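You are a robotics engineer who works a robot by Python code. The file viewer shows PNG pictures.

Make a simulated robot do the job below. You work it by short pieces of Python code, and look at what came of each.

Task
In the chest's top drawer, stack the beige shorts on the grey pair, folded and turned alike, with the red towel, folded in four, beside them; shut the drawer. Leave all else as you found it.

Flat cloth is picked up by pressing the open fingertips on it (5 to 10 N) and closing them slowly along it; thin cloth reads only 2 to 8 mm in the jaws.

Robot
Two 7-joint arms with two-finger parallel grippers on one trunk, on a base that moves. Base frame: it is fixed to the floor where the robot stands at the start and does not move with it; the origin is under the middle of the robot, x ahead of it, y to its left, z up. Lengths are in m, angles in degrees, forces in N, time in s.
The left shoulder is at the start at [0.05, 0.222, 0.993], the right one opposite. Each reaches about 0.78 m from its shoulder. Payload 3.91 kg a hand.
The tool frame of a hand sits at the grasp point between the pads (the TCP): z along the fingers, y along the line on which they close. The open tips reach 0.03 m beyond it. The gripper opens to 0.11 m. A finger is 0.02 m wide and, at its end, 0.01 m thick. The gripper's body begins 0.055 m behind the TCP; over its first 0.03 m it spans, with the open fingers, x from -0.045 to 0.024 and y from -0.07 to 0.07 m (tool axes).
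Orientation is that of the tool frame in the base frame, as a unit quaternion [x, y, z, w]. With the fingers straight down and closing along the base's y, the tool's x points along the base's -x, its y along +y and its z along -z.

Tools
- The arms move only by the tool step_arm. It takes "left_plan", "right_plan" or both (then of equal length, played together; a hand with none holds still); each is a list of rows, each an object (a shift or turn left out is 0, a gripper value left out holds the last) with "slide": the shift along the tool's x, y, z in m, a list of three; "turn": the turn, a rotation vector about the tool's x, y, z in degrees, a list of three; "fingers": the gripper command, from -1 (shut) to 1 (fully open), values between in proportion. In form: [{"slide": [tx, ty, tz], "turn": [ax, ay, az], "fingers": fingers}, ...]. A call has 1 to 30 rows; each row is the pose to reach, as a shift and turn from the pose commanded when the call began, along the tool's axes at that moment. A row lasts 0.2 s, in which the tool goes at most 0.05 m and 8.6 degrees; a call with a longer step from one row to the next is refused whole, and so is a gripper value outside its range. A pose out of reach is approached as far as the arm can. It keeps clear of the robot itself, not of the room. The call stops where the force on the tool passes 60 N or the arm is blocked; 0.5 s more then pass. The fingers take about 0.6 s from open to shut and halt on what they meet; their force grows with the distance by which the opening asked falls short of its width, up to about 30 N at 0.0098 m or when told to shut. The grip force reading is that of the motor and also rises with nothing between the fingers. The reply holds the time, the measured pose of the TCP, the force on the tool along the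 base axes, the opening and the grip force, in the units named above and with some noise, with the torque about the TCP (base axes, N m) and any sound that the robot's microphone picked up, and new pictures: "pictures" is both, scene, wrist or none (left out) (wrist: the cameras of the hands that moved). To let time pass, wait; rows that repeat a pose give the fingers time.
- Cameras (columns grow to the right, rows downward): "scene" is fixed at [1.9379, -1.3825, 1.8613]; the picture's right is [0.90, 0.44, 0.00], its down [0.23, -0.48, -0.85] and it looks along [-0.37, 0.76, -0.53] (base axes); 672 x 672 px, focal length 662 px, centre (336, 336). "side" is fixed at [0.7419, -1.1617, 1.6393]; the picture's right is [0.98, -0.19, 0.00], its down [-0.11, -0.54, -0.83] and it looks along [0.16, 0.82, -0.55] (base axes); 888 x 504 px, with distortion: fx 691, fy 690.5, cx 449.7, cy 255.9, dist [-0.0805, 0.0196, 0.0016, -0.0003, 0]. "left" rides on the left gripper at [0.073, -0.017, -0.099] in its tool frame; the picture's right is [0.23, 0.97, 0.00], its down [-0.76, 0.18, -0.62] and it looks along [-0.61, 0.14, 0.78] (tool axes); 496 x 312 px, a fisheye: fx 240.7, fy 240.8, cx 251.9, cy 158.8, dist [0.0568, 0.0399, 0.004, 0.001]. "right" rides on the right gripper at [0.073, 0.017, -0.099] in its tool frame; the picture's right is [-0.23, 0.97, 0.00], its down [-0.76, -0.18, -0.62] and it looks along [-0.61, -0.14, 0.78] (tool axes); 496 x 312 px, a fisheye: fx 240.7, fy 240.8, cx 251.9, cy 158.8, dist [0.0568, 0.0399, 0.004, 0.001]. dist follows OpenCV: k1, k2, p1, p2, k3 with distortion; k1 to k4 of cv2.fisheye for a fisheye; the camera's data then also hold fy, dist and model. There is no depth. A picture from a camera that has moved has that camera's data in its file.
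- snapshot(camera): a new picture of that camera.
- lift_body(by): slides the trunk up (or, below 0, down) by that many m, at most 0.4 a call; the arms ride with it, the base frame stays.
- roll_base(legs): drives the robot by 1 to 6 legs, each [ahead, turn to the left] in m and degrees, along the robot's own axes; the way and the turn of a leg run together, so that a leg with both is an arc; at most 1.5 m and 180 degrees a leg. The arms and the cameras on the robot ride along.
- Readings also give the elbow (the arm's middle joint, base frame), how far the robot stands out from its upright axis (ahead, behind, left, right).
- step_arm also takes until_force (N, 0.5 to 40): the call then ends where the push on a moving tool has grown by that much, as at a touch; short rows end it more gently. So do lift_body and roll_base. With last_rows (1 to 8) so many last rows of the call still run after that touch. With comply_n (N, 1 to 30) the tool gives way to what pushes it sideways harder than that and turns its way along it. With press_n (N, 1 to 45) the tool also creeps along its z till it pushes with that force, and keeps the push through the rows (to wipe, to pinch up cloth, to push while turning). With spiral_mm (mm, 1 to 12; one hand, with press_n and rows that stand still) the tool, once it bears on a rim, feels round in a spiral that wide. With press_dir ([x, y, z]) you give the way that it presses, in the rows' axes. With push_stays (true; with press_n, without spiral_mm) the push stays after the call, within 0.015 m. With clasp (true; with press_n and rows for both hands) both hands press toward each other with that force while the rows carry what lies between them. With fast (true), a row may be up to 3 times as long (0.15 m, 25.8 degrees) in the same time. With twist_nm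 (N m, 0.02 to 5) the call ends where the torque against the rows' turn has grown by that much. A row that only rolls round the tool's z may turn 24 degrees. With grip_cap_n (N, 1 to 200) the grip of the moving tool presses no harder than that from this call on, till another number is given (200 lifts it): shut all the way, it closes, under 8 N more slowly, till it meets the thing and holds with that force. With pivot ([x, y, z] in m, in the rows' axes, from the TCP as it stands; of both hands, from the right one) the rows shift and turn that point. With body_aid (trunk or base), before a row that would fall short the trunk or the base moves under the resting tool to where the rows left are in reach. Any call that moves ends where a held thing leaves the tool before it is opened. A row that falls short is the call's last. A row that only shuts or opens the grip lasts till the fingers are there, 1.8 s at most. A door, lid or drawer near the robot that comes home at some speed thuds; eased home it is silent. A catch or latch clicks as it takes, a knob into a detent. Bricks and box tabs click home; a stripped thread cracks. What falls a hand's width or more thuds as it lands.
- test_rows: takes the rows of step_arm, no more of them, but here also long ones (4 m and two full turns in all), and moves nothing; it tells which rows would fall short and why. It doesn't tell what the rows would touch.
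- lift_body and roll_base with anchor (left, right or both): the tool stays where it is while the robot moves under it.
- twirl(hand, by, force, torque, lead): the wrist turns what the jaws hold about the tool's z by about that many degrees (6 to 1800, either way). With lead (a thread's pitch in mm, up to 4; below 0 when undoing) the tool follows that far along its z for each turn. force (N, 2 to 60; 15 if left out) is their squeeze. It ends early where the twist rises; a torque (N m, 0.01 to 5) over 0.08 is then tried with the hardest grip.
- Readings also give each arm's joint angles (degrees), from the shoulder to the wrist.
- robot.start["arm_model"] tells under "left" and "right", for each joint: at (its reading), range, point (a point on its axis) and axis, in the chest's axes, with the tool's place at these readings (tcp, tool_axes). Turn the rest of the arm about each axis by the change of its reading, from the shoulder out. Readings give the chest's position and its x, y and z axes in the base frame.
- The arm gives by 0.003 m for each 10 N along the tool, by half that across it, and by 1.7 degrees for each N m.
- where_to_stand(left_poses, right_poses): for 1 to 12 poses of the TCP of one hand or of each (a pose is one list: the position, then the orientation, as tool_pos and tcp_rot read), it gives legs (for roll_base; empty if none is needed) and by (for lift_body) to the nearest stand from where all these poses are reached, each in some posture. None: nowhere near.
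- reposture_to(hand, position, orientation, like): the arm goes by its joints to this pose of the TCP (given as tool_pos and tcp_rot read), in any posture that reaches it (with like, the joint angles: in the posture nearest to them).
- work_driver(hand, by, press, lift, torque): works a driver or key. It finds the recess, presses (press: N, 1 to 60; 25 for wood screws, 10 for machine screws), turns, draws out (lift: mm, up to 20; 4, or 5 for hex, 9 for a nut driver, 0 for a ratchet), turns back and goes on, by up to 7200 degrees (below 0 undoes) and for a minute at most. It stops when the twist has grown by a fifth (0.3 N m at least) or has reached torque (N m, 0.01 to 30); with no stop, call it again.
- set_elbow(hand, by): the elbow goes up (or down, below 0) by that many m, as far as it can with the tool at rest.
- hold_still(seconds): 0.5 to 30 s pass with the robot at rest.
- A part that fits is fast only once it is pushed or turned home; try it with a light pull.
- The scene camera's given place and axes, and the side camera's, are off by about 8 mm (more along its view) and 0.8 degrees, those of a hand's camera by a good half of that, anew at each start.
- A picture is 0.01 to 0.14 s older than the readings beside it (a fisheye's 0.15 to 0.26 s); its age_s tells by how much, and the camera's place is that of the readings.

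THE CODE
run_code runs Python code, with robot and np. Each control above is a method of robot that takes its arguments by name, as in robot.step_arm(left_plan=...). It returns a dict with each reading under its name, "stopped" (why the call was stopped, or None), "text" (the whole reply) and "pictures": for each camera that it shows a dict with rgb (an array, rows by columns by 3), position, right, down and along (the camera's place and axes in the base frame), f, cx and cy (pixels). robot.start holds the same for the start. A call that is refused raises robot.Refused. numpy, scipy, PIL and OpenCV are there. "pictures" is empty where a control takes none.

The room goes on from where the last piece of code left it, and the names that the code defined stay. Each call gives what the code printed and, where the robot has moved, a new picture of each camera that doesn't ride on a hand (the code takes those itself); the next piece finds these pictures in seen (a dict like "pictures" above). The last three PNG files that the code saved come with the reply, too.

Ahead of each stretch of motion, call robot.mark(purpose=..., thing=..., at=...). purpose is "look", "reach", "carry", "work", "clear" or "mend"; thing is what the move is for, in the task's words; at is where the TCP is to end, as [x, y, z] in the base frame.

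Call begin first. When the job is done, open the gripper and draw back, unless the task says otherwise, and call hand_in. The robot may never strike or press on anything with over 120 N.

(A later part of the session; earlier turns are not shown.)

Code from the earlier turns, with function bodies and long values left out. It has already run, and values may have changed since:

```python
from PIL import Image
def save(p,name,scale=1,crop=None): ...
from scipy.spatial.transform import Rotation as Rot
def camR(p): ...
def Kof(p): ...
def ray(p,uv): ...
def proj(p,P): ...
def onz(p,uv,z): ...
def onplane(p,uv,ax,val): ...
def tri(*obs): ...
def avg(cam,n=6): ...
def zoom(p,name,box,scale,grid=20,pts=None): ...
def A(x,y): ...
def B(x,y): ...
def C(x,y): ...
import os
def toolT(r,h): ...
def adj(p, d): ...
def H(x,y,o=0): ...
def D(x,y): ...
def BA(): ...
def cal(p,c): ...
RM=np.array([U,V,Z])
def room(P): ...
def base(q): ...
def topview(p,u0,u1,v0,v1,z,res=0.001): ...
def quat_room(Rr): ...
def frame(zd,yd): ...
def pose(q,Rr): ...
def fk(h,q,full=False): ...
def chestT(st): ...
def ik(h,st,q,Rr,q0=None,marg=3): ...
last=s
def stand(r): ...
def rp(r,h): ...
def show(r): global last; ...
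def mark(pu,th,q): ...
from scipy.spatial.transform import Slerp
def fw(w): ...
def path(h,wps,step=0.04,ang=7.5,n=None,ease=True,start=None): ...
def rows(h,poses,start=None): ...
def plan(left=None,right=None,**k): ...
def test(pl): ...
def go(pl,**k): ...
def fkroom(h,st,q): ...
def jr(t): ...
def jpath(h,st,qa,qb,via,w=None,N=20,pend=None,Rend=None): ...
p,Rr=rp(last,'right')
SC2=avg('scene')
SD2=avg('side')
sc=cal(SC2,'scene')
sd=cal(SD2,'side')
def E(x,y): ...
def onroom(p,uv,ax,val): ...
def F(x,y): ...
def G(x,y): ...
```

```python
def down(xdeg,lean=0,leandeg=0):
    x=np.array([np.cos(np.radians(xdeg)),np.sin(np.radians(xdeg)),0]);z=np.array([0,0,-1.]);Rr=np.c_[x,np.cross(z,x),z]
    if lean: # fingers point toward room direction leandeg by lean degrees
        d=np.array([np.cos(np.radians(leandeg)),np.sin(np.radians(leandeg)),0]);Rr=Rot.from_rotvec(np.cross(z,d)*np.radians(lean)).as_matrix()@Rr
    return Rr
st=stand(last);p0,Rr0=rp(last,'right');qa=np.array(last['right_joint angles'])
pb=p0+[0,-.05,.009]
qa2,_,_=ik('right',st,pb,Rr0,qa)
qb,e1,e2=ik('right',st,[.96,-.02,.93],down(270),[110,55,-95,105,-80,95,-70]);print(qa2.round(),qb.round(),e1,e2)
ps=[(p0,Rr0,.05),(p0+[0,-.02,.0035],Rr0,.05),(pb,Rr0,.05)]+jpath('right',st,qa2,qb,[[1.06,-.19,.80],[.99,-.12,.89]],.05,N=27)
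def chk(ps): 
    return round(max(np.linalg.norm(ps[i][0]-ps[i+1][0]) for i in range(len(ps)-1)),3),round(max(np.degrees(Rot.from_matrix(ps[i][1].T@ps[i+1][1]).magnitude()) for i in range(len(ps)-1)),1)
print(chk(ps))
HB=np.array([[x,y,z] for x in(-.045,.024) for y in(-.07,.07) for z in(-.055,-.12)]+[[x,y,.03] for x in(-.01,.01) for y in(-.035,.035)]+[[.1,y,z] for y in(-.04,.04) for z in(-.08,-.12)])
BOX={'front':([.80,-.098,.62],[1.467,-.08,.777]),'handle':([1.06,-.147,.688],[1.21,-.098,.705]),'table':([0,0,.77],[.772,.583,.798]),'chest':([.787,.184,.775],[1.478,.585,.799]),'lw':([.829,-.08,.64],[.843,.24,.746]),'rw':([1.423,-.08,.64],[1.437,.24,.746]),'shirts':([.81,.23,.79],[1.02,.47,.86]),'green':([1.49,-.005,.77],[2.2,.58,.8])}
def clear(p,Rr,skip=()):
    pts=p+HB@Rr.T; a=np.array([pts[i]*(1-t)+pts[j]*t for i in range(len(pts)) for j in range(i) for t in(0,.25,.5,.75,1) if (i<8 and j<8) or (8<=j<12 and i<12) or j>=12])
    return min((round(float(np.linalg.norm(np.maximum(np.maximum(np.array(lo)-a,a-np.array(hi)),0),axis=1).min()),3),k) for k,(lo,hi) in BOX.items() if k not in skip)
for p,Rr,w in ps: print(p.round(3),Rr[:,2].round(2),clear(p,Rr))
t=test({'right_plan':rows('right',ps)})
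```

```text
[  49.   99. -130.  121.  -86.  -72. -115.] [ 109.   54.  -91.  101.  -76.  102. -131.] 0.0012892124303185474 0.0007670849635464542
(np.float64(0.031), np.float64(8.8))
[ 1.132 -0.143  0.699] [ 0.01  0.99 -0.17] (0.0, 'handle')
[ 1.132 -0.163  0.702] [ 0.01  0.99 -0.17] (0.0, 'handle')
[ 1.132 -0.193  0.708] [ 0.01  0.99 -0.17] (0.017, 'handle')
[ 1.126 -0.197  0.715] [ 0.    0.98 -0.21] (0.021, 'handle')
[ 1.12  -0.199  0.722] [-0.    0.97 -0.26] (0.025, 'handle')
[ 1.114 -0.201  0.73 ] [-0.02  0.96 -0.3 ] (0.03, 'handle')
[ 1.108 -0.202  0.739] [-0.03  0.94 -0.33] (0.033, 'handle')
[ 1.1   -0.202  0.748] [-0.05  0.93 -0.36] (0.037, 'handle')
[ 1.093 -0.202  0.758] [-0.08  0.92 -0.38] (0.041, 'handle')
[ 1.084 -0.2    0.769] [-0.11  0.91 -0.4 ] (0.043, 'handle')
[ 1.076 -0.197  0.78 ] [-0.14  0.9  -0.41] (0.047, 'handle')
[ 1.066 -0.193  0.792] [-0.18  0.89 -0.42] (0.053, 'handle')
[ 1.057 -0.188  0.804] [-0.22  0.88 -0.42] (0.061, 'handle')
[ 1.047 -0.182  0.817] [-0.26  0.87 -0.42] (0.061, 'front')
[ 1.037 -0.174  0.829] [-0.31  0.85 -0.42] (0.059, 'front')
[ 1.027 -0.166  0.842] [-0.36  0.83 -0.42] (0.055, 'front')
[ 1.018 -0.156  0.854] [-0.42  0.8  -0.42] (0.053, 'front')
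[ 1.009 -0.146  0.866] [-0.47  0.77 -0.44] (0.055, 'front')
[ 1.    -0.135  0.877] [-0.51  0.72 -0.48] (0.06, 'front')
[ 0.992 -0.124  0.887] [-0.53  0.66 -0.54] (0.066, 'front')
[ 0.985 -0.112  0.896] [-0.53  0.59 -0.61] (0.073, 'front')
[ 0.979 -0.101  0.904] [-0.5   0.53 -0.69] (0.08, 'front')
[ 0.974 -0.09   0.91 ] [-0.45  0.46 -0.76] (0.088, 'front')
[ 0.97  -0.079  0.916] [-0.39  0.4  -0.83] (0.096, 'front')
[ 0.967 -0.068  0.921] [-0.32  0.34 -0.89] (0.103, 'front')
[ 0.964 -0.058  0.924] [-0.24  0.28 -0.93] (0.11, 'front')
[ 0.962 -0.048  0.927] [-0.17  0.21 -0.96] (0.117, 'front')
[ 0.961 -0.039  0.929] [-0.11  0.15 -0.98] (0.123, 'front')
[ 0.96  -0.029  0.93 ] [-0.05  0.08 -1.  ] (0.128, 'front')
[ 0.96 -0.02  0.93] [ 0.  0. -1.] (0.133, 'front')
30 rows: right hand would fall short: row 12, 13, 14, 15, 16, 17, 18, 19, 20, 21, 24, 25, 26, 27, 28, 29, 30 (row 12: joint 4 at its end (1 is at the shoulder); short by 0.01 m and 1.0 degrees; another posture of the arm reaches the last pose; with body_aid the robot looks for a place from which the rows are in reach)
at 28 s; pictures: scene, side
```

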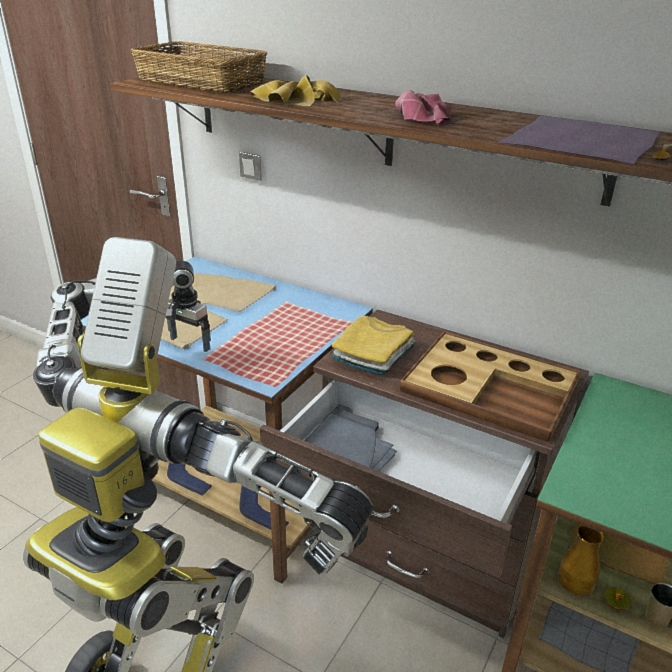

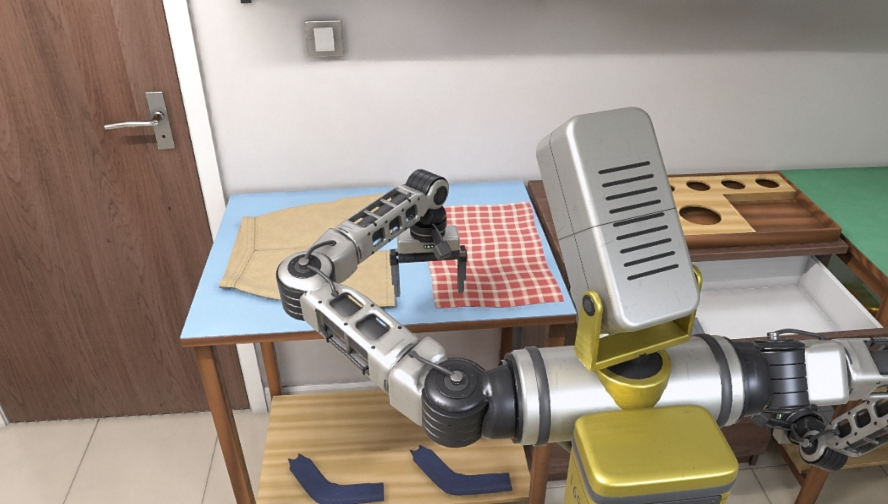

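```python
for h,q0,P in(('left',[102,45,-90,92,99,-98,47],[.07,.155,.84]),('right',[109,54,-91,101,-76,102,-131],[.39,.07,.84])):
    for sgn in(1,-1):
        q=q0
        for k in range(0,7):
            q,e1,e2=ik(h,(.27,-.42,90,.993),P,down(270+sgn*30*k),q)
            if k%3==0: print(h,(270+sgn*30*k)%360,q.round(),round(e1,1),round(e2,1))
import time
ps=[(p0,Rr0,.05),(p0+[0,-.02,.0035],Rr0,.05),(pb,Rr0,.05)]+jpath('right',st,qa2,qb,[[1.13,-.165,.81],[1.05,-.06,.90]],.05,N=27)
print(chk(ps))
q=qa
for p,Rr,w in ps: 
    q,e1,e2=ik('right',st,p,Rr,q);print(p.round(3),Rr[:,2].round(2),clear(p,Rr),q.round())
t=test({'right_plan':rows('right',ps)})
```

```text
left 270 [ 96.  27. -93.  60.  95. -92.  33.] 0.0 0.0
left 0 [ 96.  27. -95.  60.  96. -91. 123.] 0.0 0.0
left 90 [  98.    4. -144.   12.  148.  -98.  169.] 31.3 17.9
left 270 [ 96.  27. -93.  60.  95. -92.  33.] 0.0 0.0
left 180 [ 95.  27. -92.  60.  93. -93. -57.] 0.0 0.0
left 90 [  94.   27.  -91.   60.   93.  -93. -147.] 0.0 0.0
right 270 [  98.   29.  -95.   87.  -83.   90. -123.] 0.0 0.0
right 0 [ 134.   16. -144.  114.  -91.   39. -169.] 33.2 27.8
right 90 [ 164.  -20. -144.  138. -138.   21. -169.] 151.6 41.3
right 270 [  98.   29.  -95.   87.  -83.   90. -123.] 0.0 0.0
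right 180 [101.  29. -98.  87. -81.  87. -33.] 0.0 0.0
right 90 [ 104.   29. -103.   87.  -77.   84.   56.] 0.0 0.0
(np.float64(0.031), np.float64(8.1))
[ 1.132 -0.143  0.699] [ 0.01  0.99 -0.17] (0.0, 'handle') [  52.   94. -126.  118.  -80.  -66. -117.]
[ 1.132 -0.163  0.702] [ 0.01  0.99 -0.17] (0.0, 'handle') [  51.   96. -127.  120.  -82.  -68. -116.]
[ 1.132 -0.193  0.708] [ 0.01  0.99 -0.17] (0.017, 'handle') [  48.   99. -130.  121.  -86.  -72. -115.]
[ 1.137 -0.198  0.716] [ 0.02  0.98 -0.21] (0.022, 'handle') [  48.  104. -128.  124.  -86.  -67. -116.]
[ 1.14  -0.2    0.725] [ 0.03  0.97 -0.25] (0.027, 'handle') [  47.  108. -126.  127.  -85.  -62. -116.]
[ 1.143 -0.201  0.734] [ 0.04  0.96 -0.28] (0.03, 'handle') [  47.  111. -123.  129.  -84.  -58. -116.]
[ 1.145 -0.201  0.744] [ 0.04  0.95 -0.3 ] (0.033, 'handle') [  46.  114. -120.  131.  -84.  -54. -117.]
[ 1.145 -0.199  0.754] [ 0.04  0.95 -0.32] (0.035, 'handle') [  45.  117. -117.  133.  -83.  -51. -117.]
[ 1.144 -0.195  0.765] [ 0.04  0.94 -0.33] (0.035, 'handle') [  45.  120. -114.  134.  -82.  -47. -117.]
[ 1.142 -0.189  0.777] [ 0.02  0.94 -0.34] (0.038, 'handle') [  44.  122. -111.  136.  -82.  -44. -116.]
[ 1.139 -0.182  0.789] [ 0.    0.94 -0.34] (0.044, 'handle') [  44.  124. -108.  137.  -81.  -41. -116.]
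[ 1.134 -0.172  0.801] [-0.03  0.94 -0.34] (0.048, 'front') [  44.  125. -104.  138.  -81.  -37. -115.]
[ 1.128 -0.161  0.814] [-0.07  0.94 -0.33] (0.041, 'front') [  45.  126. -100.  138.  -82.  -34. -113.]
[ 1.12  -0.149  0.827] [-0.12  0.94 -0.33] (0.033, 'front') [  45.  126.  -96.  139.  -84.  -30. -111.]
[ 1.111 -0.135  0.841] [-0.18  0.93 -0.33] (0.028, 'front') [  45.  126.  -90.  138.  -87.  -26. -107.]
[ 1.101 -0.121  0.853] [-0.24  0.91 -0.34] (0.033, 'front') [  44.  126.  -84.  137.  -92.  -21. -101.]
[ 1.09  -0.106  0.866] [-0.3   0.88 -0.37] (0.044, 'front') [  39.  125.  -75.  136. -100.  -18.  -92.]
[ 1.078 -0.091  0.877] [-0.36  0.84 -0.41] (0.055, 'front') [  29.  126.  -63.  134. -109.  -17.  -82.]
[ 1.066 -0.077  0.888] [-0.41  0.78 -0.47] (0.065, 'front') [  17.  130.  -50.  132. -116.  -19.  -73.]
[ 1.054 -0.064  0.897] [-0.44  0.72 -0.54] (0.077, 'front') [   6.  137.  -39.  130. -121.  -23.  -66.]
[ 1.042 -0.052  0.905] [-0.44  0.65 -0.62] (0.088, 'front') [  -1.  144.  -32.  127. -126.  -26.  -58.]
[ 1.03  -0.042  0.912] [-0.43  0.58 -0.69] (0.098, 'front') [  -2.  144.  -25.  124. -149.  -23.  -36.]
[ 1.019 -0.034  0.918] [-0.4   0.5  -0.77] (0.106, 'front') [  -4.  144.  -20.  121. -161.  -24.  -26.]
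[ 1.009 -0.027  0.923] [-0.35  0.43 -0.83] (0.114, 'front') [  -7.  144.  -17.  120. -161.  -26.  -29.]
[ 0.999 -0.022  0.926] [-0.3   0.36 -0.88] (0.12, 'front') [  -9.  144.  -15.  119. -161.  -26.  -31.]
[ 0.99  -0.018  0.929] [-0.24  0.29 -0.93] (0.125, 'front') [ -10.  144.  -13.  118. -161.  -27.  -33.]
[ 0.982 -0.016  0.931] [-0.18  0.21 -0.96] (0.129, 'front') [ -12.  144.  -12.  118. -161.  -27.  -35.]
[ 0.974 -0.016  0.931] [-0.12  0.14 -0.98] (0.131, 'front') [ -13.  144.  -11.  118. -161.  -28.  -37.]
[ 0.967 -0.017  0.931] [-0.06  0.07 -1.  ] (0.133, 'front') [ -13.  144.  -10.  118. -161.  -28.  -38.]
[ 0.96 -0.02  0.93] [ 0.  0. -1.] (0.133, 'front') [ -14.  144.  -10.  118. -161.  -28.  -39.]
30 rows: right hand would fall short: row 24, 25, 26, 27, 28, 29, 30 (row 24: joint 2, 5 at its end (1 is at the shoulder); short by 0.014 m and 8.0 degrees; another posture of the arm reaches the last pose; with body_aid the robot looks for a place from which the rows are in reach)
at 28 s; pictures: scene, side
```

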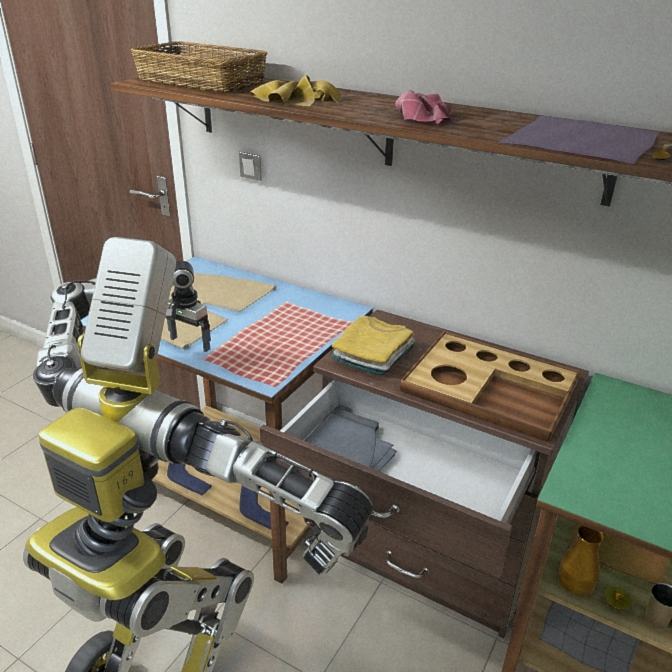

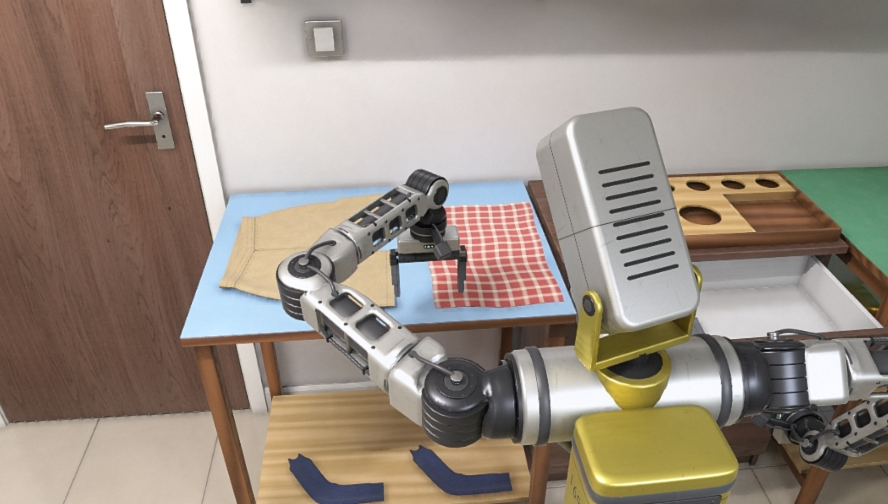

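```python
for xd,tgt in((0,[1.03,.03,.94]),(330,[1.02,.0,.94]),(300,[1.0,-.01,.94])):
    qb,e1,e2=ik('right',st,tgt,down(xd),[109,54,-91,101,100,-102,-40+(360-xd)%360]);print(qb.round(),e1,e2)
    ps=[(p0,Rr0,.05),(p0+[0,-.02,.0035],Rr0,.05),(pb,Rr0,.05)]+jpath('right',st,qa2,qb,[[1.17,-.18,.80],[1.12,-.07,.90]],.05,N=27)
    print(chk(ps),min(clear(p,Rr) for p,Rr,w in ps[3:]))
    t=test({'right_plan':rows('right',ps)})
    if xd==330:
        q=qa
        for p,Rr,w in ps: 
            q,e1,e2=ik('right',st,p,Rr,q);print(p.round(3),Rr[:,2].round(2),Rr[:,0].round(2),clear(p,Rr),q.round())
```

```text
[ 108.   54.  -91.   84.  100. -105.  -58.] 0.000890795291768696 0.00035066029180826877
(np.float64(0.031), np.float64(8.7)) (0.022, 'handle')
30 rows: right hand would fall short: row 11, 12, 13, 14, 15, 16, 17, 18, 19, 20, 21, 22, 23, 24, 25, 26, 27, 28, 29, 30 (row 11: joint 4 at its end (1 is at the shoulder); short by 0.005 m and 3.0 degrees; another posture of the arm reaches the last pose; with body_aid the robot looks for a place from which the rows are in reach)
[ 109.   58.  -91.   93.  101. -105.  -23.] 0.0004403386675900535 0.00020020178437511703
(np.float64(0.031), np.float64(10.1)) (0.022, 'handle')
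30 rows: right hand would fall short: row 11, 12, 13, 14, 15, 16, 17, 18, 19, 20, 21, 22, 23, 24, 25, 26, 27, 28, 29, 30 (row 11: joint 4 at its end (1 is at the shoulder); short by 0.007 m and 4.0 degrees; another posture of the arm reaches the last pose; with body_aid the robot looks for a place from which the rows are in reach)
[ 1.132 -0.143  0.699] [ 0.01  0.99 -0.17] [-1.    0.01  0.01] (0.0, 'handle') [  52.   94. -126.  118.  -80.  -66. -117.]
[ 1.132 -0.163  0.702] [ 0.01  0.99 -0.17] [-1.    0.01  0.01] (0.0, 'handle') [  51.   96. -127.  120.  -82.  -68. -116.]
[ 1.132 -0.193  0.708] [ 0.01  0.99 -0.17] [-1.    0.01  0.01] (0.017, 'handle') [  48.   99. -130.  121.  -86.  -72. -115.]
[ 1.14  -0.2    0.714] [ 0.1   0.98 -0.19] [-0.99  0.12  0.1 ] (0.022, 'handle') [  49.  101. -130.  125.  -81.  -72. -113.]
[ 1.147 -0.204  0.721] [ 0.19  0.96 -0.22] [-0.95  0.24  0.2 ] (0.028, 'handle') [  49.  103. -130.  128.  -75.  -73. -110.]
[ 1.153 -0.207  0.728] [ 0.28  0.93 -0.24] [-0.9   0.34  0.29] (0.031, 'handle') [  50.  105. -130.  132.  -70.  -73. -107.]
[ 1.158 -0.208  0.737] [ 0.36  0.9  -0.26] [-0.82  0.43  0.38] (0.033, 'handle') [  52.  107. -129.  135.  -64.  -74. -105.]
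[ 1.163 -0.208  0.746] [ 0.43  0.86 -0.27] [-0.72  0.51  0.47] (0.031, 'handle') [  54.  108. -128.  138.  -58.  -75. -102.]
[ 1.167 -0.205  0.756] [ 0.49  0.82 -0.28] [-0.61  0.56  0.56] (0.032, 'handle') [  56.  109. -127.  141.  -51.  -76.  -99.]
[ 1.169 -0.201  0.767] [ 0.55  0.78 -0.29] [-0.48  0.58  0.65] (0.036, 'handle') [  48.  107. -118.  141.  -46.  -81.  -91.]
[ 1.171 -0.195  0.778] [ 0.6   0.74 -0.31] [-0.34  0.58  0.74] (0.041, 'handle') [  31.  104. -101.  141.  -41.  -87.  -80.]
[ 1.171 -0.187  0.791] [ 0.63  0.71 -0.32] [-0.2   0.54  0.82] (0.046, 'front') [ 11. 103. -78. 141. -34. -91. -70.]
[ 1.169 -0.176  0.804] [ 0.65  0.68 -0.33] [-0.05  0.47  0.88] (0.037, 'front') [ -9. 105. -54. 141. -26. -94. -60.]
[ 1.167 -0.164  0.818] [ 0.66  0.66 -0.35] [0.1  0.39 0.92] (0.032, 'front') [-39. 120. -26. 141.  -9. -98. -36.]
[ 1.163 -0.151  0.832] [ 0.66  0.65 -0.37] [0.24 0.29 0.93] (0.036, 'front') [-45. 144. -21. 141.  12. -89.  -8.]
[ 1.157 -0.136  0.846] [ 0.65  0.64 -0.4 ] [0.37 0.19 0.91] (0.051, 'front') [-32. 144. -20. 141.  21. -76. -11.]
[ 1.15  -0.121  0.86 ] [ 0.63  0.64 -0.43] [0.48 0.11 0.87] (0.06, 'front') [-18. 137. -18. 141.  28. -70. -20.]
[ 1.142 -0.105  0.873] [ 0.61  0.64 -0.47] [0.58 0.05 0.81] (0.064, 'front') [ -9. 130. -16. 141.  35. -69. -27.]
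[ 1.133 -0.09   0.885] [ 0.58  0.63 -0.52] [ 0.67 -0.    0.74] (0.071, 'front') [ -4. 126. -13. 141.  40. -69. -29.]
[ 1.123 -0.075  0.897] [ 0.55  0.62 -0.56] [ 0.74 -0.04  0.67] (0.079, 'front') [ -2. 125.  -9. 141.  45. -69. -28.]
[ 1.113 -0.061  0.907] [ 0.51  0.6  -0.62] [ 0.8  -0.07  0.6 ] (0.088, 'front') [ -3. 125.  -4. 139.  52. -68. -28.]
[ 1.103 -0.048  0.915] [ 0.48  0.56 -0.67] [ 0.85 -0.1   0.52] (0.097, 'front') [ -6. 126.   3. 135.  62. -67. -28.]
[ 1.092 -0.037  0.922] [ 0.45  0.52 -0.73] [ 0.88 -0.13  0.45] (0.105, 'front') [ -9. 128.   9. 130.  72. -66. -29.]
[ 1.081 -0.027  0.928] [ 0.41  0.46 -0.79] [ 0.91 -0.17  0.37] (0.113, 'front') [-13. 130.  14. 125.  81. -67. -31.]
[ 1.071 -0.019  0.933] [ 0.36  0.39 -0.85] [ 0.93 -0.21  0.3 ] (0.12, 'front') [-16. 131.  18. 119.  90. -67. -32.]
[ 1.06  -0.012  0.937] [ 0.31  0.32 -0.9 ] [ 0.94 -0.26  0.23] (0.127, 'front') [-20. 133.  22. 114.  99. -69. -33.]
[ 1.05  -0.007  0.939] [ 0.24  0.24 -0.94] [ 0.93 -0.32  0.16] (0.132, 'front') [-23. 134.  25. 108. 107. -71. -34.]
[ 1.04  -0.004  0.94 ] [ 0.17  0.16 -0.97] [ 0.92 -0.38  0.1 ] (0.136, 'front') [-26. 135.  28. 103. 114. -74. -34.]
[ 1.03e+00 -1.00e-03  9.41e-01] [ 0.09  0.08 -0.99] [ 0.9  -0.44  0.04] (0.138, 'front') [-30. 136.  30.  98. 121. -76. -34.]
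[ 1.02 -0.    0.94] [ 0.  0. -1.] [ 0.87 -0.5  -0.  ] (0.14, 'front') [-33. 136.  32.  93. 128. -79. -34.]
[ 109.   57.  -90.   96.  103. -105.   12.] 0.00025751990545276284 0.00013325022443939625
(np.float64(0.031), np.float64(11.6)) (0.023, 'handle')
30 rows: right hand would fall short: row 11, 12, 13, 14, 15, 16, 17, 18, 19, 20, 21, 22, 23, 24, 25, 26, 27, 28, 29, 30 (row 11: joint 4 at its end (1 is at the shoulder); short by 0.008 m and 5.0 degrees; another posture of the arm reaches the last pose; with body_aid the robot looks for a place from which the rows are in reach)
at 28 s; pictures: scene, side
```

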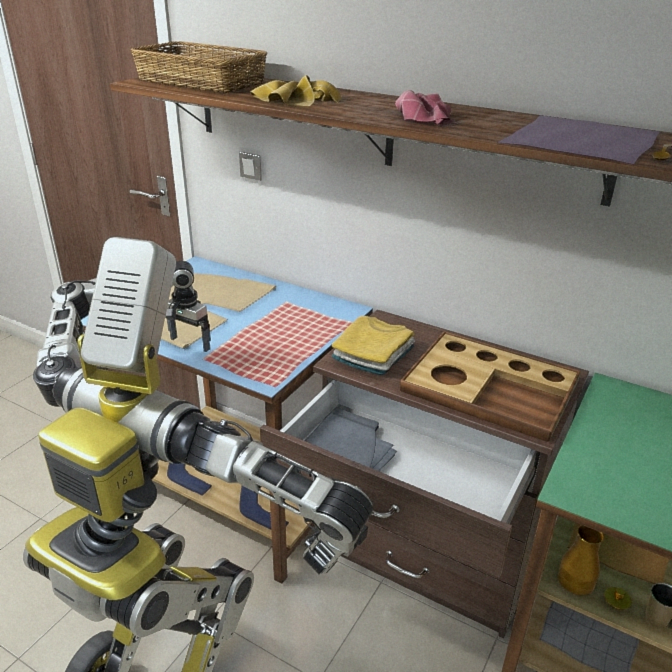

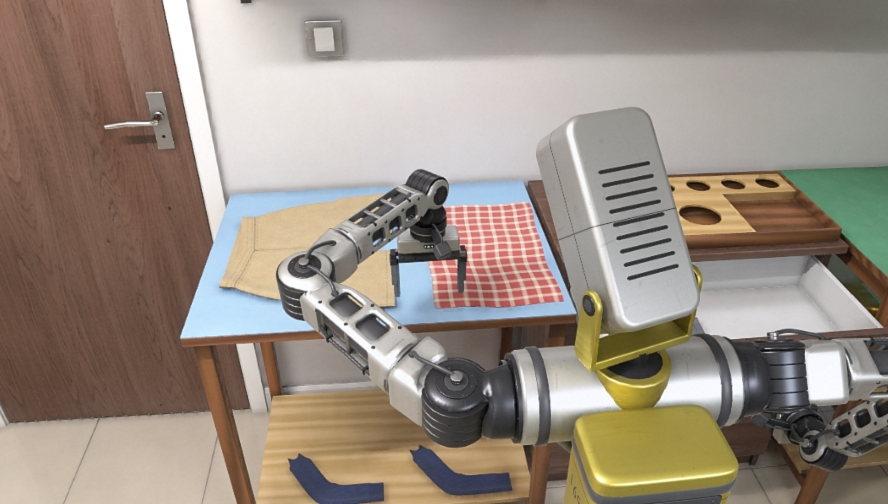

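```python
Rup=frame([0.1,np.cos(np.radians(42)),-np.sin(np.radians(42))],[-.35,0.3,1])
ps=[(p0,Rr0,.05)]+path('right',[(pb,Rr0,.05),([1.14,-.18,.79],Slerp([0,1],Rot.from_matrix([Rr0,Rup]))(.45).as_matrix(),.05),([1.13,-.09,.88],Rup,.05)],step=.03)
print(chk(ps));q=qa
for p,Rr,w in ps: 
    q,e1,e2=ik('right',st,p,Rr,q);print(p.round(3),Rr[:,2].round(2),clear(p,Rr),q.round())
t=test({'right_plan':rows('right',ps)})
qb,e1,e2=ik('right',st,[1.03,.03,.94],down(0),[109,54,-91,101,100,-102,-58])
for t_ in np.linspace(0,1,9):
    P,Rm,pts=fkroom('right',st,q+(qb-q)*t_);print(P.round(3),Rm[:,2].round(2),pts[3].round(2),clear(P,Rm))
```

```text
(np.float64(0.036), np.float64(6.5))
[ 1.132 -0.143  0.699] [ 0.01  0.99 -0.17] (0.0, 'handle') [  52.   94. -126.  118.  -80.  -66. -117.]
[ 1.132 -0.172  0.701] [ 0.01  0.99 -0.17] (0.0, 'handle') [  50.   97. -129.  120.  -83.  -70. -116.]
[ 1.132 -0.192  0.706] [ 0.01  0.99 -0.17] (0.015, 'handle') [  48.   99. -130.  121.  -86.  -72. -115.]
[ 1.133 -0.192  0.719] [ 0.01  0.97 -0.23] (0.018, 'handle') [  48.  105. -126.  125.  -86.  -64. -118.]
[ 1.137 -0.188  0.752] [ 0.01  0.95 -0.31] (0.024, 'handle') [  46.  115. -116.  132.  -82.  -50. -121.]
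[ 1.14  -0.181  0.787] [ 0.03  0.91 -0.4 ] (0.042, 'handle') [  43.  125. -104.  139.  -74.  -37. -126.]
[ 1.14  -0.17   0.813] [ 0.04  0.88 -0.47] (0.05, 'front') [  41.  130.  -93.  141.  -64.  -27. -130.]
[ 1.138 -0.152  0.835] [ 0.05  0.84 -0.53] (0.047, 'front') [  45.  132.  -85.  141.  -35.  -14. -154.]
[ 1.136 -0.132  0.853] [ 0.07  0.81 -0.59] (0.043, 'front') [  34.  133.  -68.  141.  -10.  -14. -169.]
[ 1.133 -0.111  0.868] [ 0.08  0.77 -0.63] (0.046, 'front') [  20.  137.  -53.  141.   -2.  -17. -168.]
[ 1.13 -0.09  0.88] [ 0.1   0.74 -0.67] (0.056, 'front') [  11.  142.  -42.  138.    4.  -15. -166.]
11 rows: every row is in reach
[ 1.13 -0.09  0.88] [ 0.1   0.74 -0.67] [ 1.13 -0.43  1.22] (0.056, 'front')
[ 1.202 -0.069  0.904] [ 0.3   0.81 -0.51] [ 1.17 -0.46  1.17] (0.083, 'front')
[ 1.256 -0.063  0.896] [ 0.45  0.75 -0.49] [ 1.2  -0.47  1.11] (0.081, 'front')
[ 1.276 -0.053  0.864] [ 0.49  0.64 -0.59] [ 1.22 -0.45  1.05] (0.063, 'front')
[ 1.259 -0.031  0.832] [ 0.42  0.53 -0.73] [ 1.23 -0.41  1.01] (0.046, 'front')
[ 1.212 -0.002  0.819] [ 0.28  0.42 -0.86] [ 1.23 -0.36  0.99] (0.054, 'front')
[1.151 0.023 0.833] [ 0.13  0.29 -0.95] [ 1.22 -0.31  0.99] (0.079, 'front')
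[1.087 0.035 0.876] [ 0.02  0.15 -0.99] [ 1.19 -0.25  1.01] (0.106, 'front')
[1.03 0.03 0.94] [ 0.  0. -1.] [ 1.16 -0.22  1.06] (0.153, 'front')
at 28 s; pictures: scene, side
```

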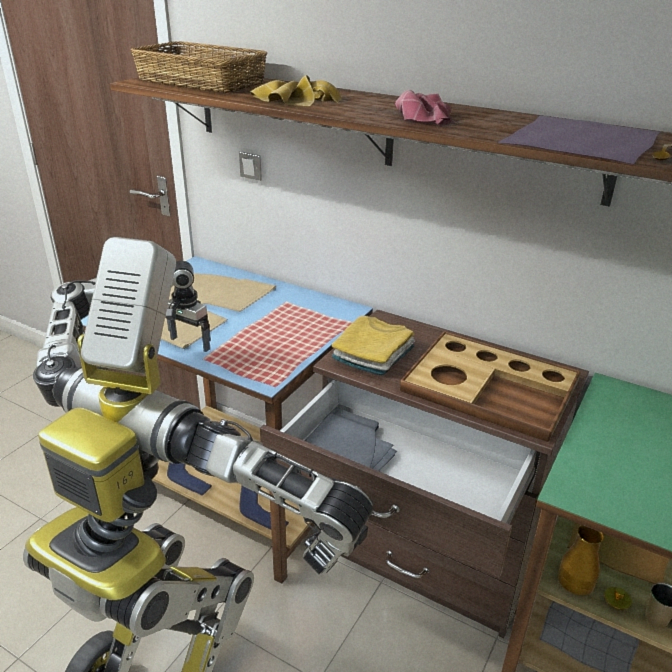

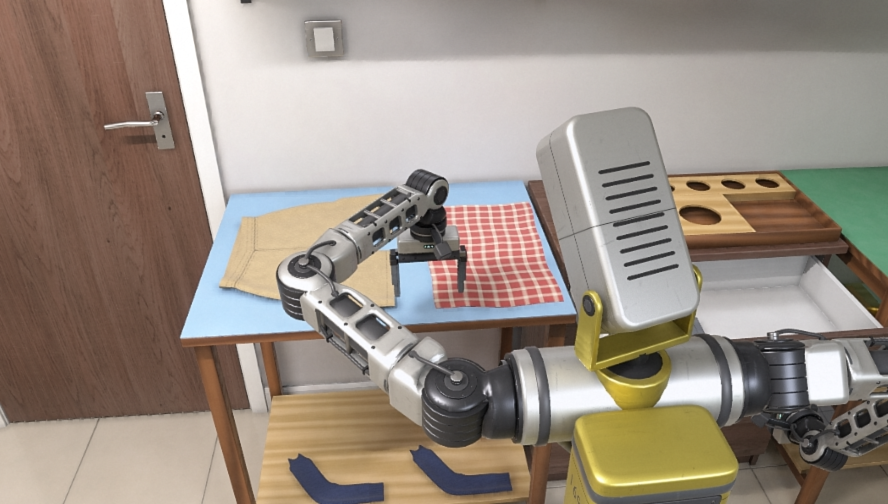

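```python
Rup=frame([0.0,np.cos(np.radians(28)),-np.sin(np.radians(28))],[-.1,0.3,1])
ps=[(p0,Rr0,.05)]+path('right',[(pb,Rr0,.05),([1.14,-.175,.80],Slerp([0,1],Rot.from_matrix([Rr0,Rup]))(.5).as_matrix(),.05),([1.12,-.05,.90],Rup,.05)],step=.032)
print(chk(ps),min(clear(p,Rr) for p,Rr,w in ps[3:]))
t=test({'right_plan':rows('right',ps)})
if 'every row' in t['text']:
    mark('clear',"the top drawer's handle",ps[-1][0])
    r=go({'right_plan':rows('right',ps)});print(room(r['right_elbow']))
    q=np.array(r['right_joint angles']);st=stand(r)
    for like in([109,54,-91,101,100,-102,-58],[109,54,-91,101,-80,102,-40]):
        qb,e1,e2=ik('right',st,[1.03,.03,.95] if like[4]>0 else [.9,.03,.95],down(0 if like[4]>0 else 180),like);print(qb.round())
        for t_ in np.linspace(0,1,7):
            P,Rm,pts=fkroom('right',st,q+(qb-q)*t_);print(P.round(3),Rm[:,2].round(2),pts[3].round(2),clear(P,Rm))
```

```text
(np.float64(0.039), np.float64(3.4)) (0.019, 'handle')
12 rows: every row is in reach
t 31.7 stopped None stand (np.float64(0.7126), np.float64(-0.4546), np.float64(90.87), 0.9943)
left [0.4785 0.0164 0.8915] z [ 0.  0. -1.] y [-1.   -0.01 -0.  ] F [ 2.6 -0.4 -0.4] w 0.11 g 0.1 q [102.  46. -90.  92.  99. -98.  47.]
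right [ 1.1187 -0.0465  0.899 ] z [-0.    0.88 -0.48] y [-0.11  0.48  0.87] F [-1.2  1.2  1.9] w 0.0503 g 0.1 q [  12.  132.  -41.  133.  -23.  -19. -134.]
["right joints allow a turn about the tool's z of: [360.0, -70.0]"]
[ 1.16069244 -0.42470504  1.182     ]
[ 110.   53.  -92.   83.  100. -106.  -58.]
[ 1.121 -0.042  0.899] [-0.    0.88 -0.48] [ 1.16 -0.42  1.18] (0.09, 'front')
[ 1.221 -0.021  0.932] [ 0.32  0.91 -0.27] [ 1.2  -0.45  1.12] (0.089, 'front')
[ 1.281 -0.016  0.904] [ 0.55  0.76 -0.35] [ 1.23 -0.43  1.05] (0.089, 'front')
[1.272 0.003 0.856] [ 0.54  0.59 -0.6 ] [ 1.23 -0.39  1.  ] (0.069, 'front')
[1.204 0.032 0.838] [ 0.34  0.42 -0.84] [ 1.22 -0.32  0.98] (0.068, 'front')
[1.114 0.046 0.872] [ 0.12  0.22 -0.97] [ 1.2  -0.26  1.  ] (0.11, 'chest')
[1.03 0.03 0.95] [ 0.  0. -1.] [ 1.16 -0.22  1.06] (0.161, 'front')
[108.  39. -90.  86. -76. 103. -40.]
[ 1.121 -0.042  0.899] [-0.    0.88 -0.48] [ 1.16 -0.42  1.18] (0.09, 'front')
[ 1.1   -0.03   0.884] [-0.27  0.84 -0.47] [ 1.21 -0.44  1.11] (0.062, 'front')
[ 1.052 -0.014  0.868] [-0.54  0.7  -0.47] [ 1.23 -0.42  1.03] (0.044, 'front')
[ 0.989 -0.     0.859] [-0.72  0.45 -0.53] [ 1.23 -0.36  0.98] (0.047, 'front')
[0.934 0.009 0.863] [-0.71  0.17 -0.68] [ 1.2  -0.28  0.97] (0.078, 'front')
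[0.904 0.02  0.888] [-0.46 -0.   -0.89] [ 1.16 -0.21  1.  ] (0.102, 'front')
[0.9  0.03 0.95] [-0.  0. -1.] [ 1.1  -0.17  1.07] (0.161, 'front')
at 32 s; pictures: scene, side
```

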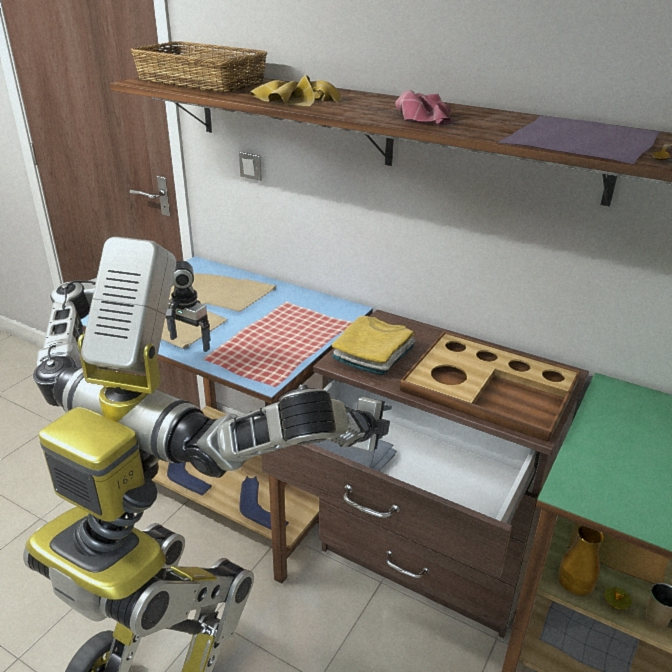

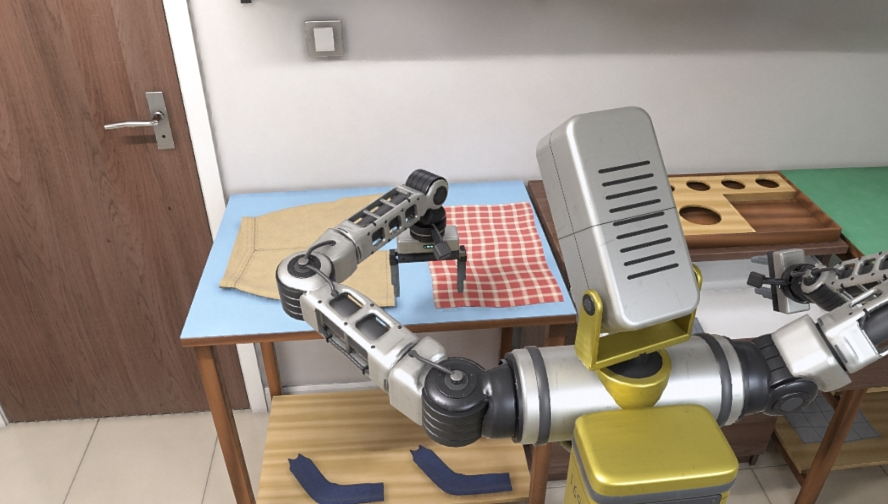

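```python
tgt=[1.02,.04,.97]
qb,e1,e2=ik('right',st,tgt,down(0),[109,54,-91,101,100,-102,-58])
mark('look',"the grey shorts",tgt)
ps_=pose(tgt,down(0))
r=robot.reposture_to(hand='right',position=ps_[:3],orientation=ps_[3:],like=[float(a) for a in qb]);show(r)
R2=avg('right',6);zoom(R2,'a.png',(0,0,496,312),3)
topview(cal(R2,'right'),.78,1.16,-.12,.26,.67,.0004).save('b.png')
```

```text
t 36.3 stopped None stand (np.float64(0.7126), np.float64(-0.4546), np.float64(90.87), 0.9946)
left [0.4786 0.0164 0.8914] z [ 0.  0. -1.] y [-1.   -0.01 -0.  ] F [ 0.2 -0.8 -0.2] w 0.11 g 0.0 q [102.  46. -90.  92.  99. -98.  47.]
right [1.02   0.0392 0.9702] z [-0.  0. -1.] y [-0. -1. -0.] F [-2.5  1.2  2.4] w 0.0503 g 0.1 q [ 109.   49.  -87.   78.   98. -109.  -59.]
at 36 s; pictures: scene, side, a.png, b.png
```

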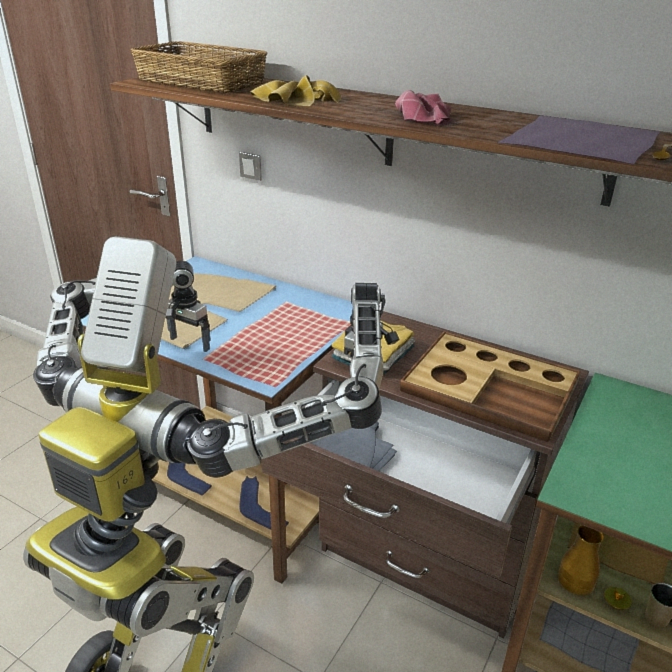

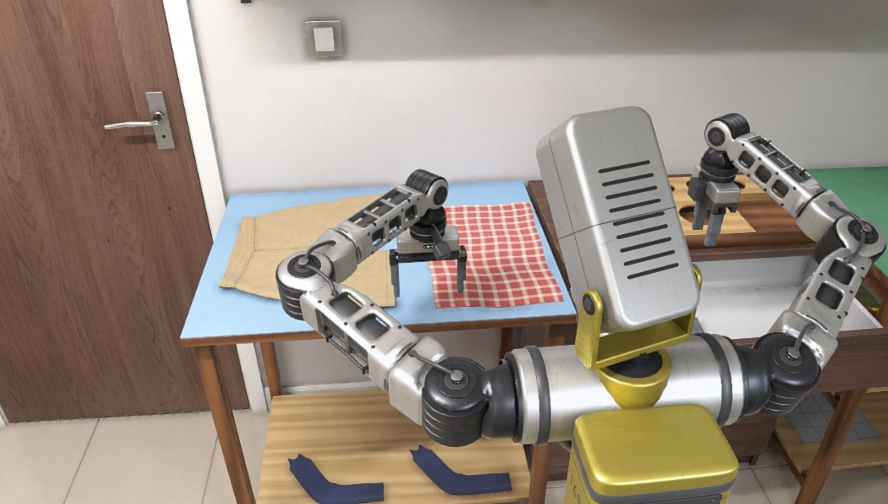

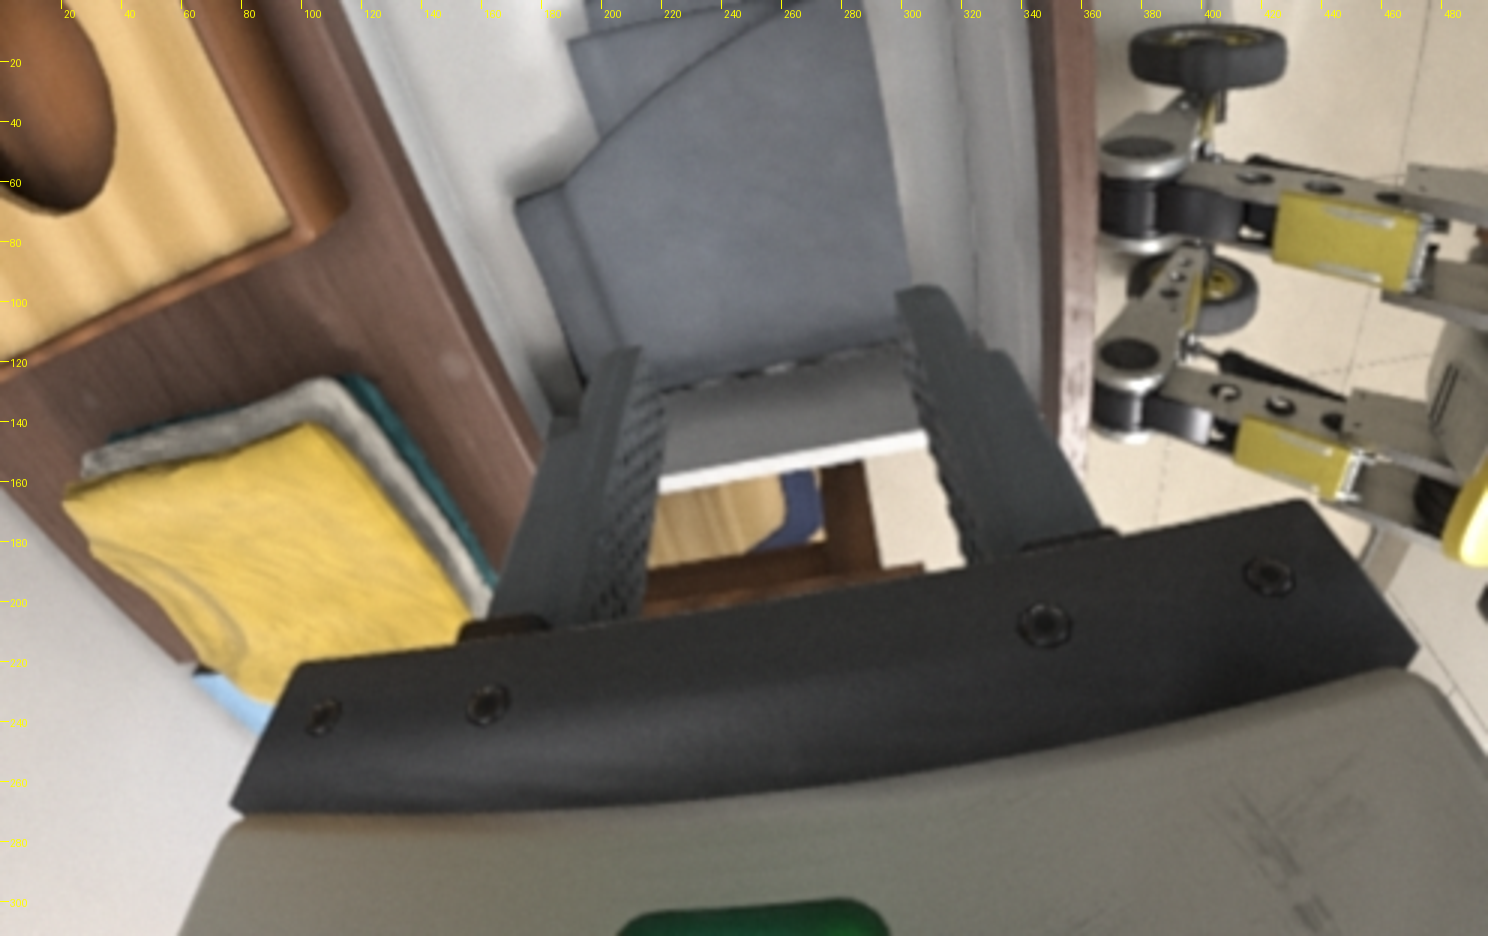

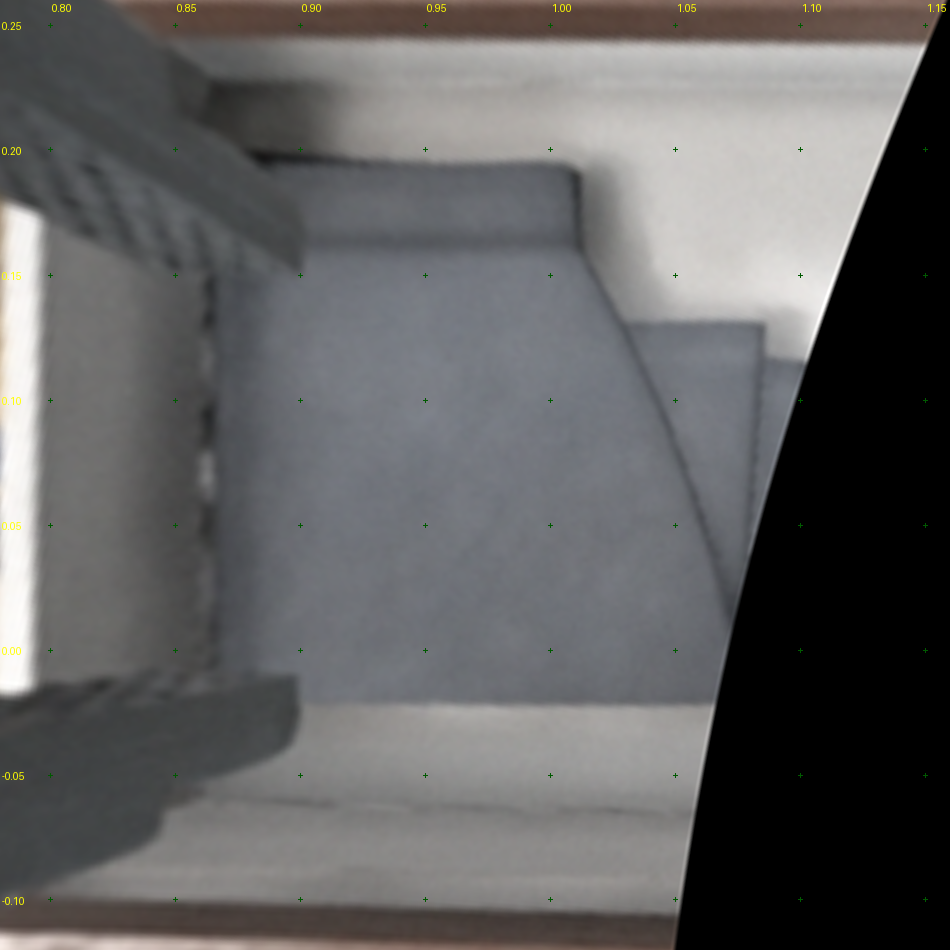

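```python
rc=cal(R2,'right');sc=cal(SC2,'scene')
for n,a,b in(('waist corner',H(515,203),E(710,430)),('band',H(566,183),E(692,476)),('hem',H(569,42),E(800,572)),('backleft floor',H(552,415),E(470,330))):
    P,e=tri((rc,a),(sc,b));print(n,room(P).round(3),e)
print('wheel',onroom(rc,[H(1130,55),H(1287,55)],2,.085).round(3),'knee',onroom(rc,[H(1098,200),H(1095,395),H(1137,150)],2,.40).round(3))
print('pelvis front',onroom(rc,[H(1445,540)],2,.72).round(3))
print(stand(last))
```

```text
waist corner [1.011 0.181 0.692] [0.0037, 0.0037]
band [1.014 0.153 0.685] [0.0012, 0.0012]
hem [1.084 0.127 0.678] [0.0015, 0.0015]
backleft floor [0.844 0.245 0.639] [0.0043, 0.0043]
wheel [[ 0.905 -0.433  0.085]
 [ 0.88  -0.677  0.085]] knee [[ 0.828 -0.25   0.4  ]
 [ 0.595 -0.247  0.4  ]
 [ 0.873 -0.292  0.4  ]]
pelvis front [[ 0.606 -0.473  0.72 ]]
(np.float64(0.7126), np.float64(-0.4546), np.float64(90.87), 0.9946)
at 36 s; pictures: none, as the robot has not moved
```

```python
mark('reach',"the beige shorts",[.04,.05,.89])
r=robot.roll_base(legs=[[0,89.1],[.40,0],[.063,-90]]);show(r)
```

```text
t 46.5 stopped None stand (np.float64(0.275), np.float64(-0.4167), np.float64(88.37), 0.9946)
left [0.0609 0.0638 0.8915] z [ 0.  0. -1.] y [-1.    0.02 -0.  ] F [ 0.1  0.8 -0.3] w 0.11 g 0.1 q [102.  46. -90.  92.  98. -98.  47.]
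right [0.6035 0.067  0.9702] z [-0.  0. -1.] y [-0.04 -1.   -0.  ] F [-2.1  1.2  1.2] w 0.0503 g 0.1 q [ 108.   50.  -87.   78.   98. -109.  -60.]
at 47 s; pictures: scene, side
```

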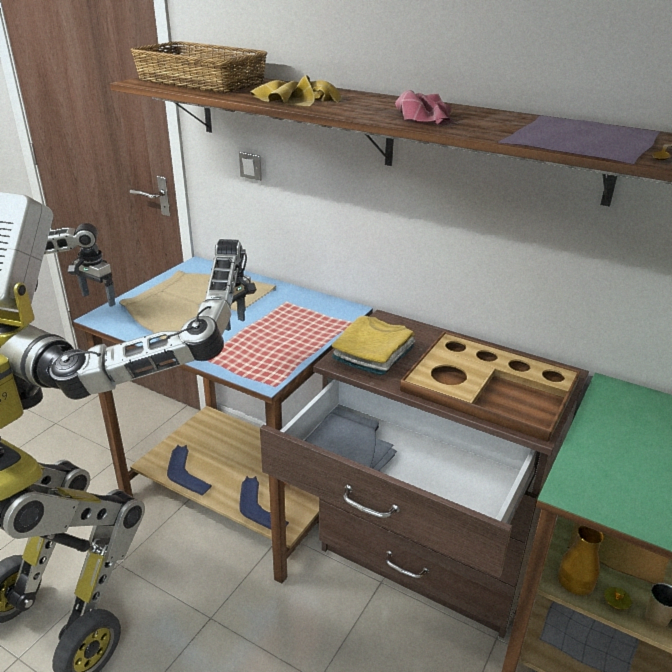

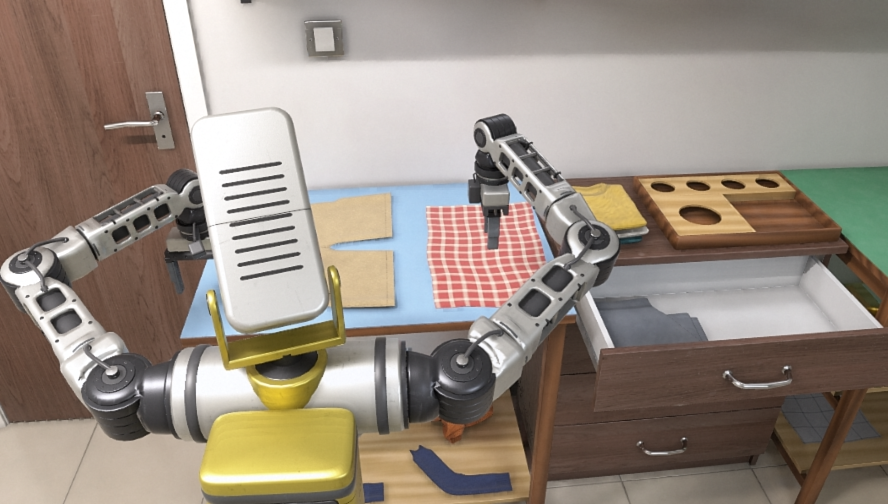

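```python
def mark2(pu,th,q): mark(pu,th,q)
pl=plan(left=[([.072,.155,.875],down(180),.05)],right=[([.45,.07,.93],down(0),.05),([.39,.07,.875],down(0),.05)])
t=test(pl)
def both(n=3,sc=2.6,ptsL=None,ptsR=None):
    L=avg('left',n);R=avg('right',n)
    zoom(L,'t1.png',(0,0,496,240),sc,pts=None if ptsL is None else proj(cal(L,'left'),base(ptsL)));zoom(R,'t2.png',(0,0,496,240),sc,pts=None if ptsR is None else proj(cal(R,'right'),base(ptsR)))
    a,b=Image.open('t1.png'),Image.open('t2.png');im=Image.new('RGB',(a.width,a.height*2));im.paste(a,(0,0));im.paste(b,(0,a.height));im.save('a.png');os.remove('t1.png');os.remove('t2.png');return L,R
if 'fall short' not in t['text']:
    mark('reach',"the beige shorts",[.39,.07,.875]);r=go(pl)
    L3,R3=both()
    topview(cal(L3,'left'),-.02,.25,.05,.32,.805,.0004).save('b.png');topview(cal(R3,'right'),.2,.47,-.02,.28,.805,.0004).save('c.png')
```

```text
14 rows: every row is in reach
t 50.4 stopped None stand (np.float64(0.2751), np.float64(-0.4167), np.float64(88.37), 0.9944)
left [0.0723 0.1556 0.8747] z [-0. -0. -1.] y [ 0.  1. -0.] F [ 0.1 -0.9  0.4] w 0.0498 g 0.1 q [ 97.  30. -88.  62.  93. -97. -56.]
right [0.3897 0.0705 0.8746] z [-0. -0. -1.] y [-0. -1.  0.] F [-2.7  0.3  1.2] w 0.0503 g 0.1 q [101.  26. -93.  84. 100. -93. -34.]
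["left joints allow a turn about the tool's z of: [110.0, -230.0]", "right joints allow a turn about the tool's z of: [210.0, -130.0]"]
at 50 s; pictures: scene, side, a.png, b.png, c.png
```

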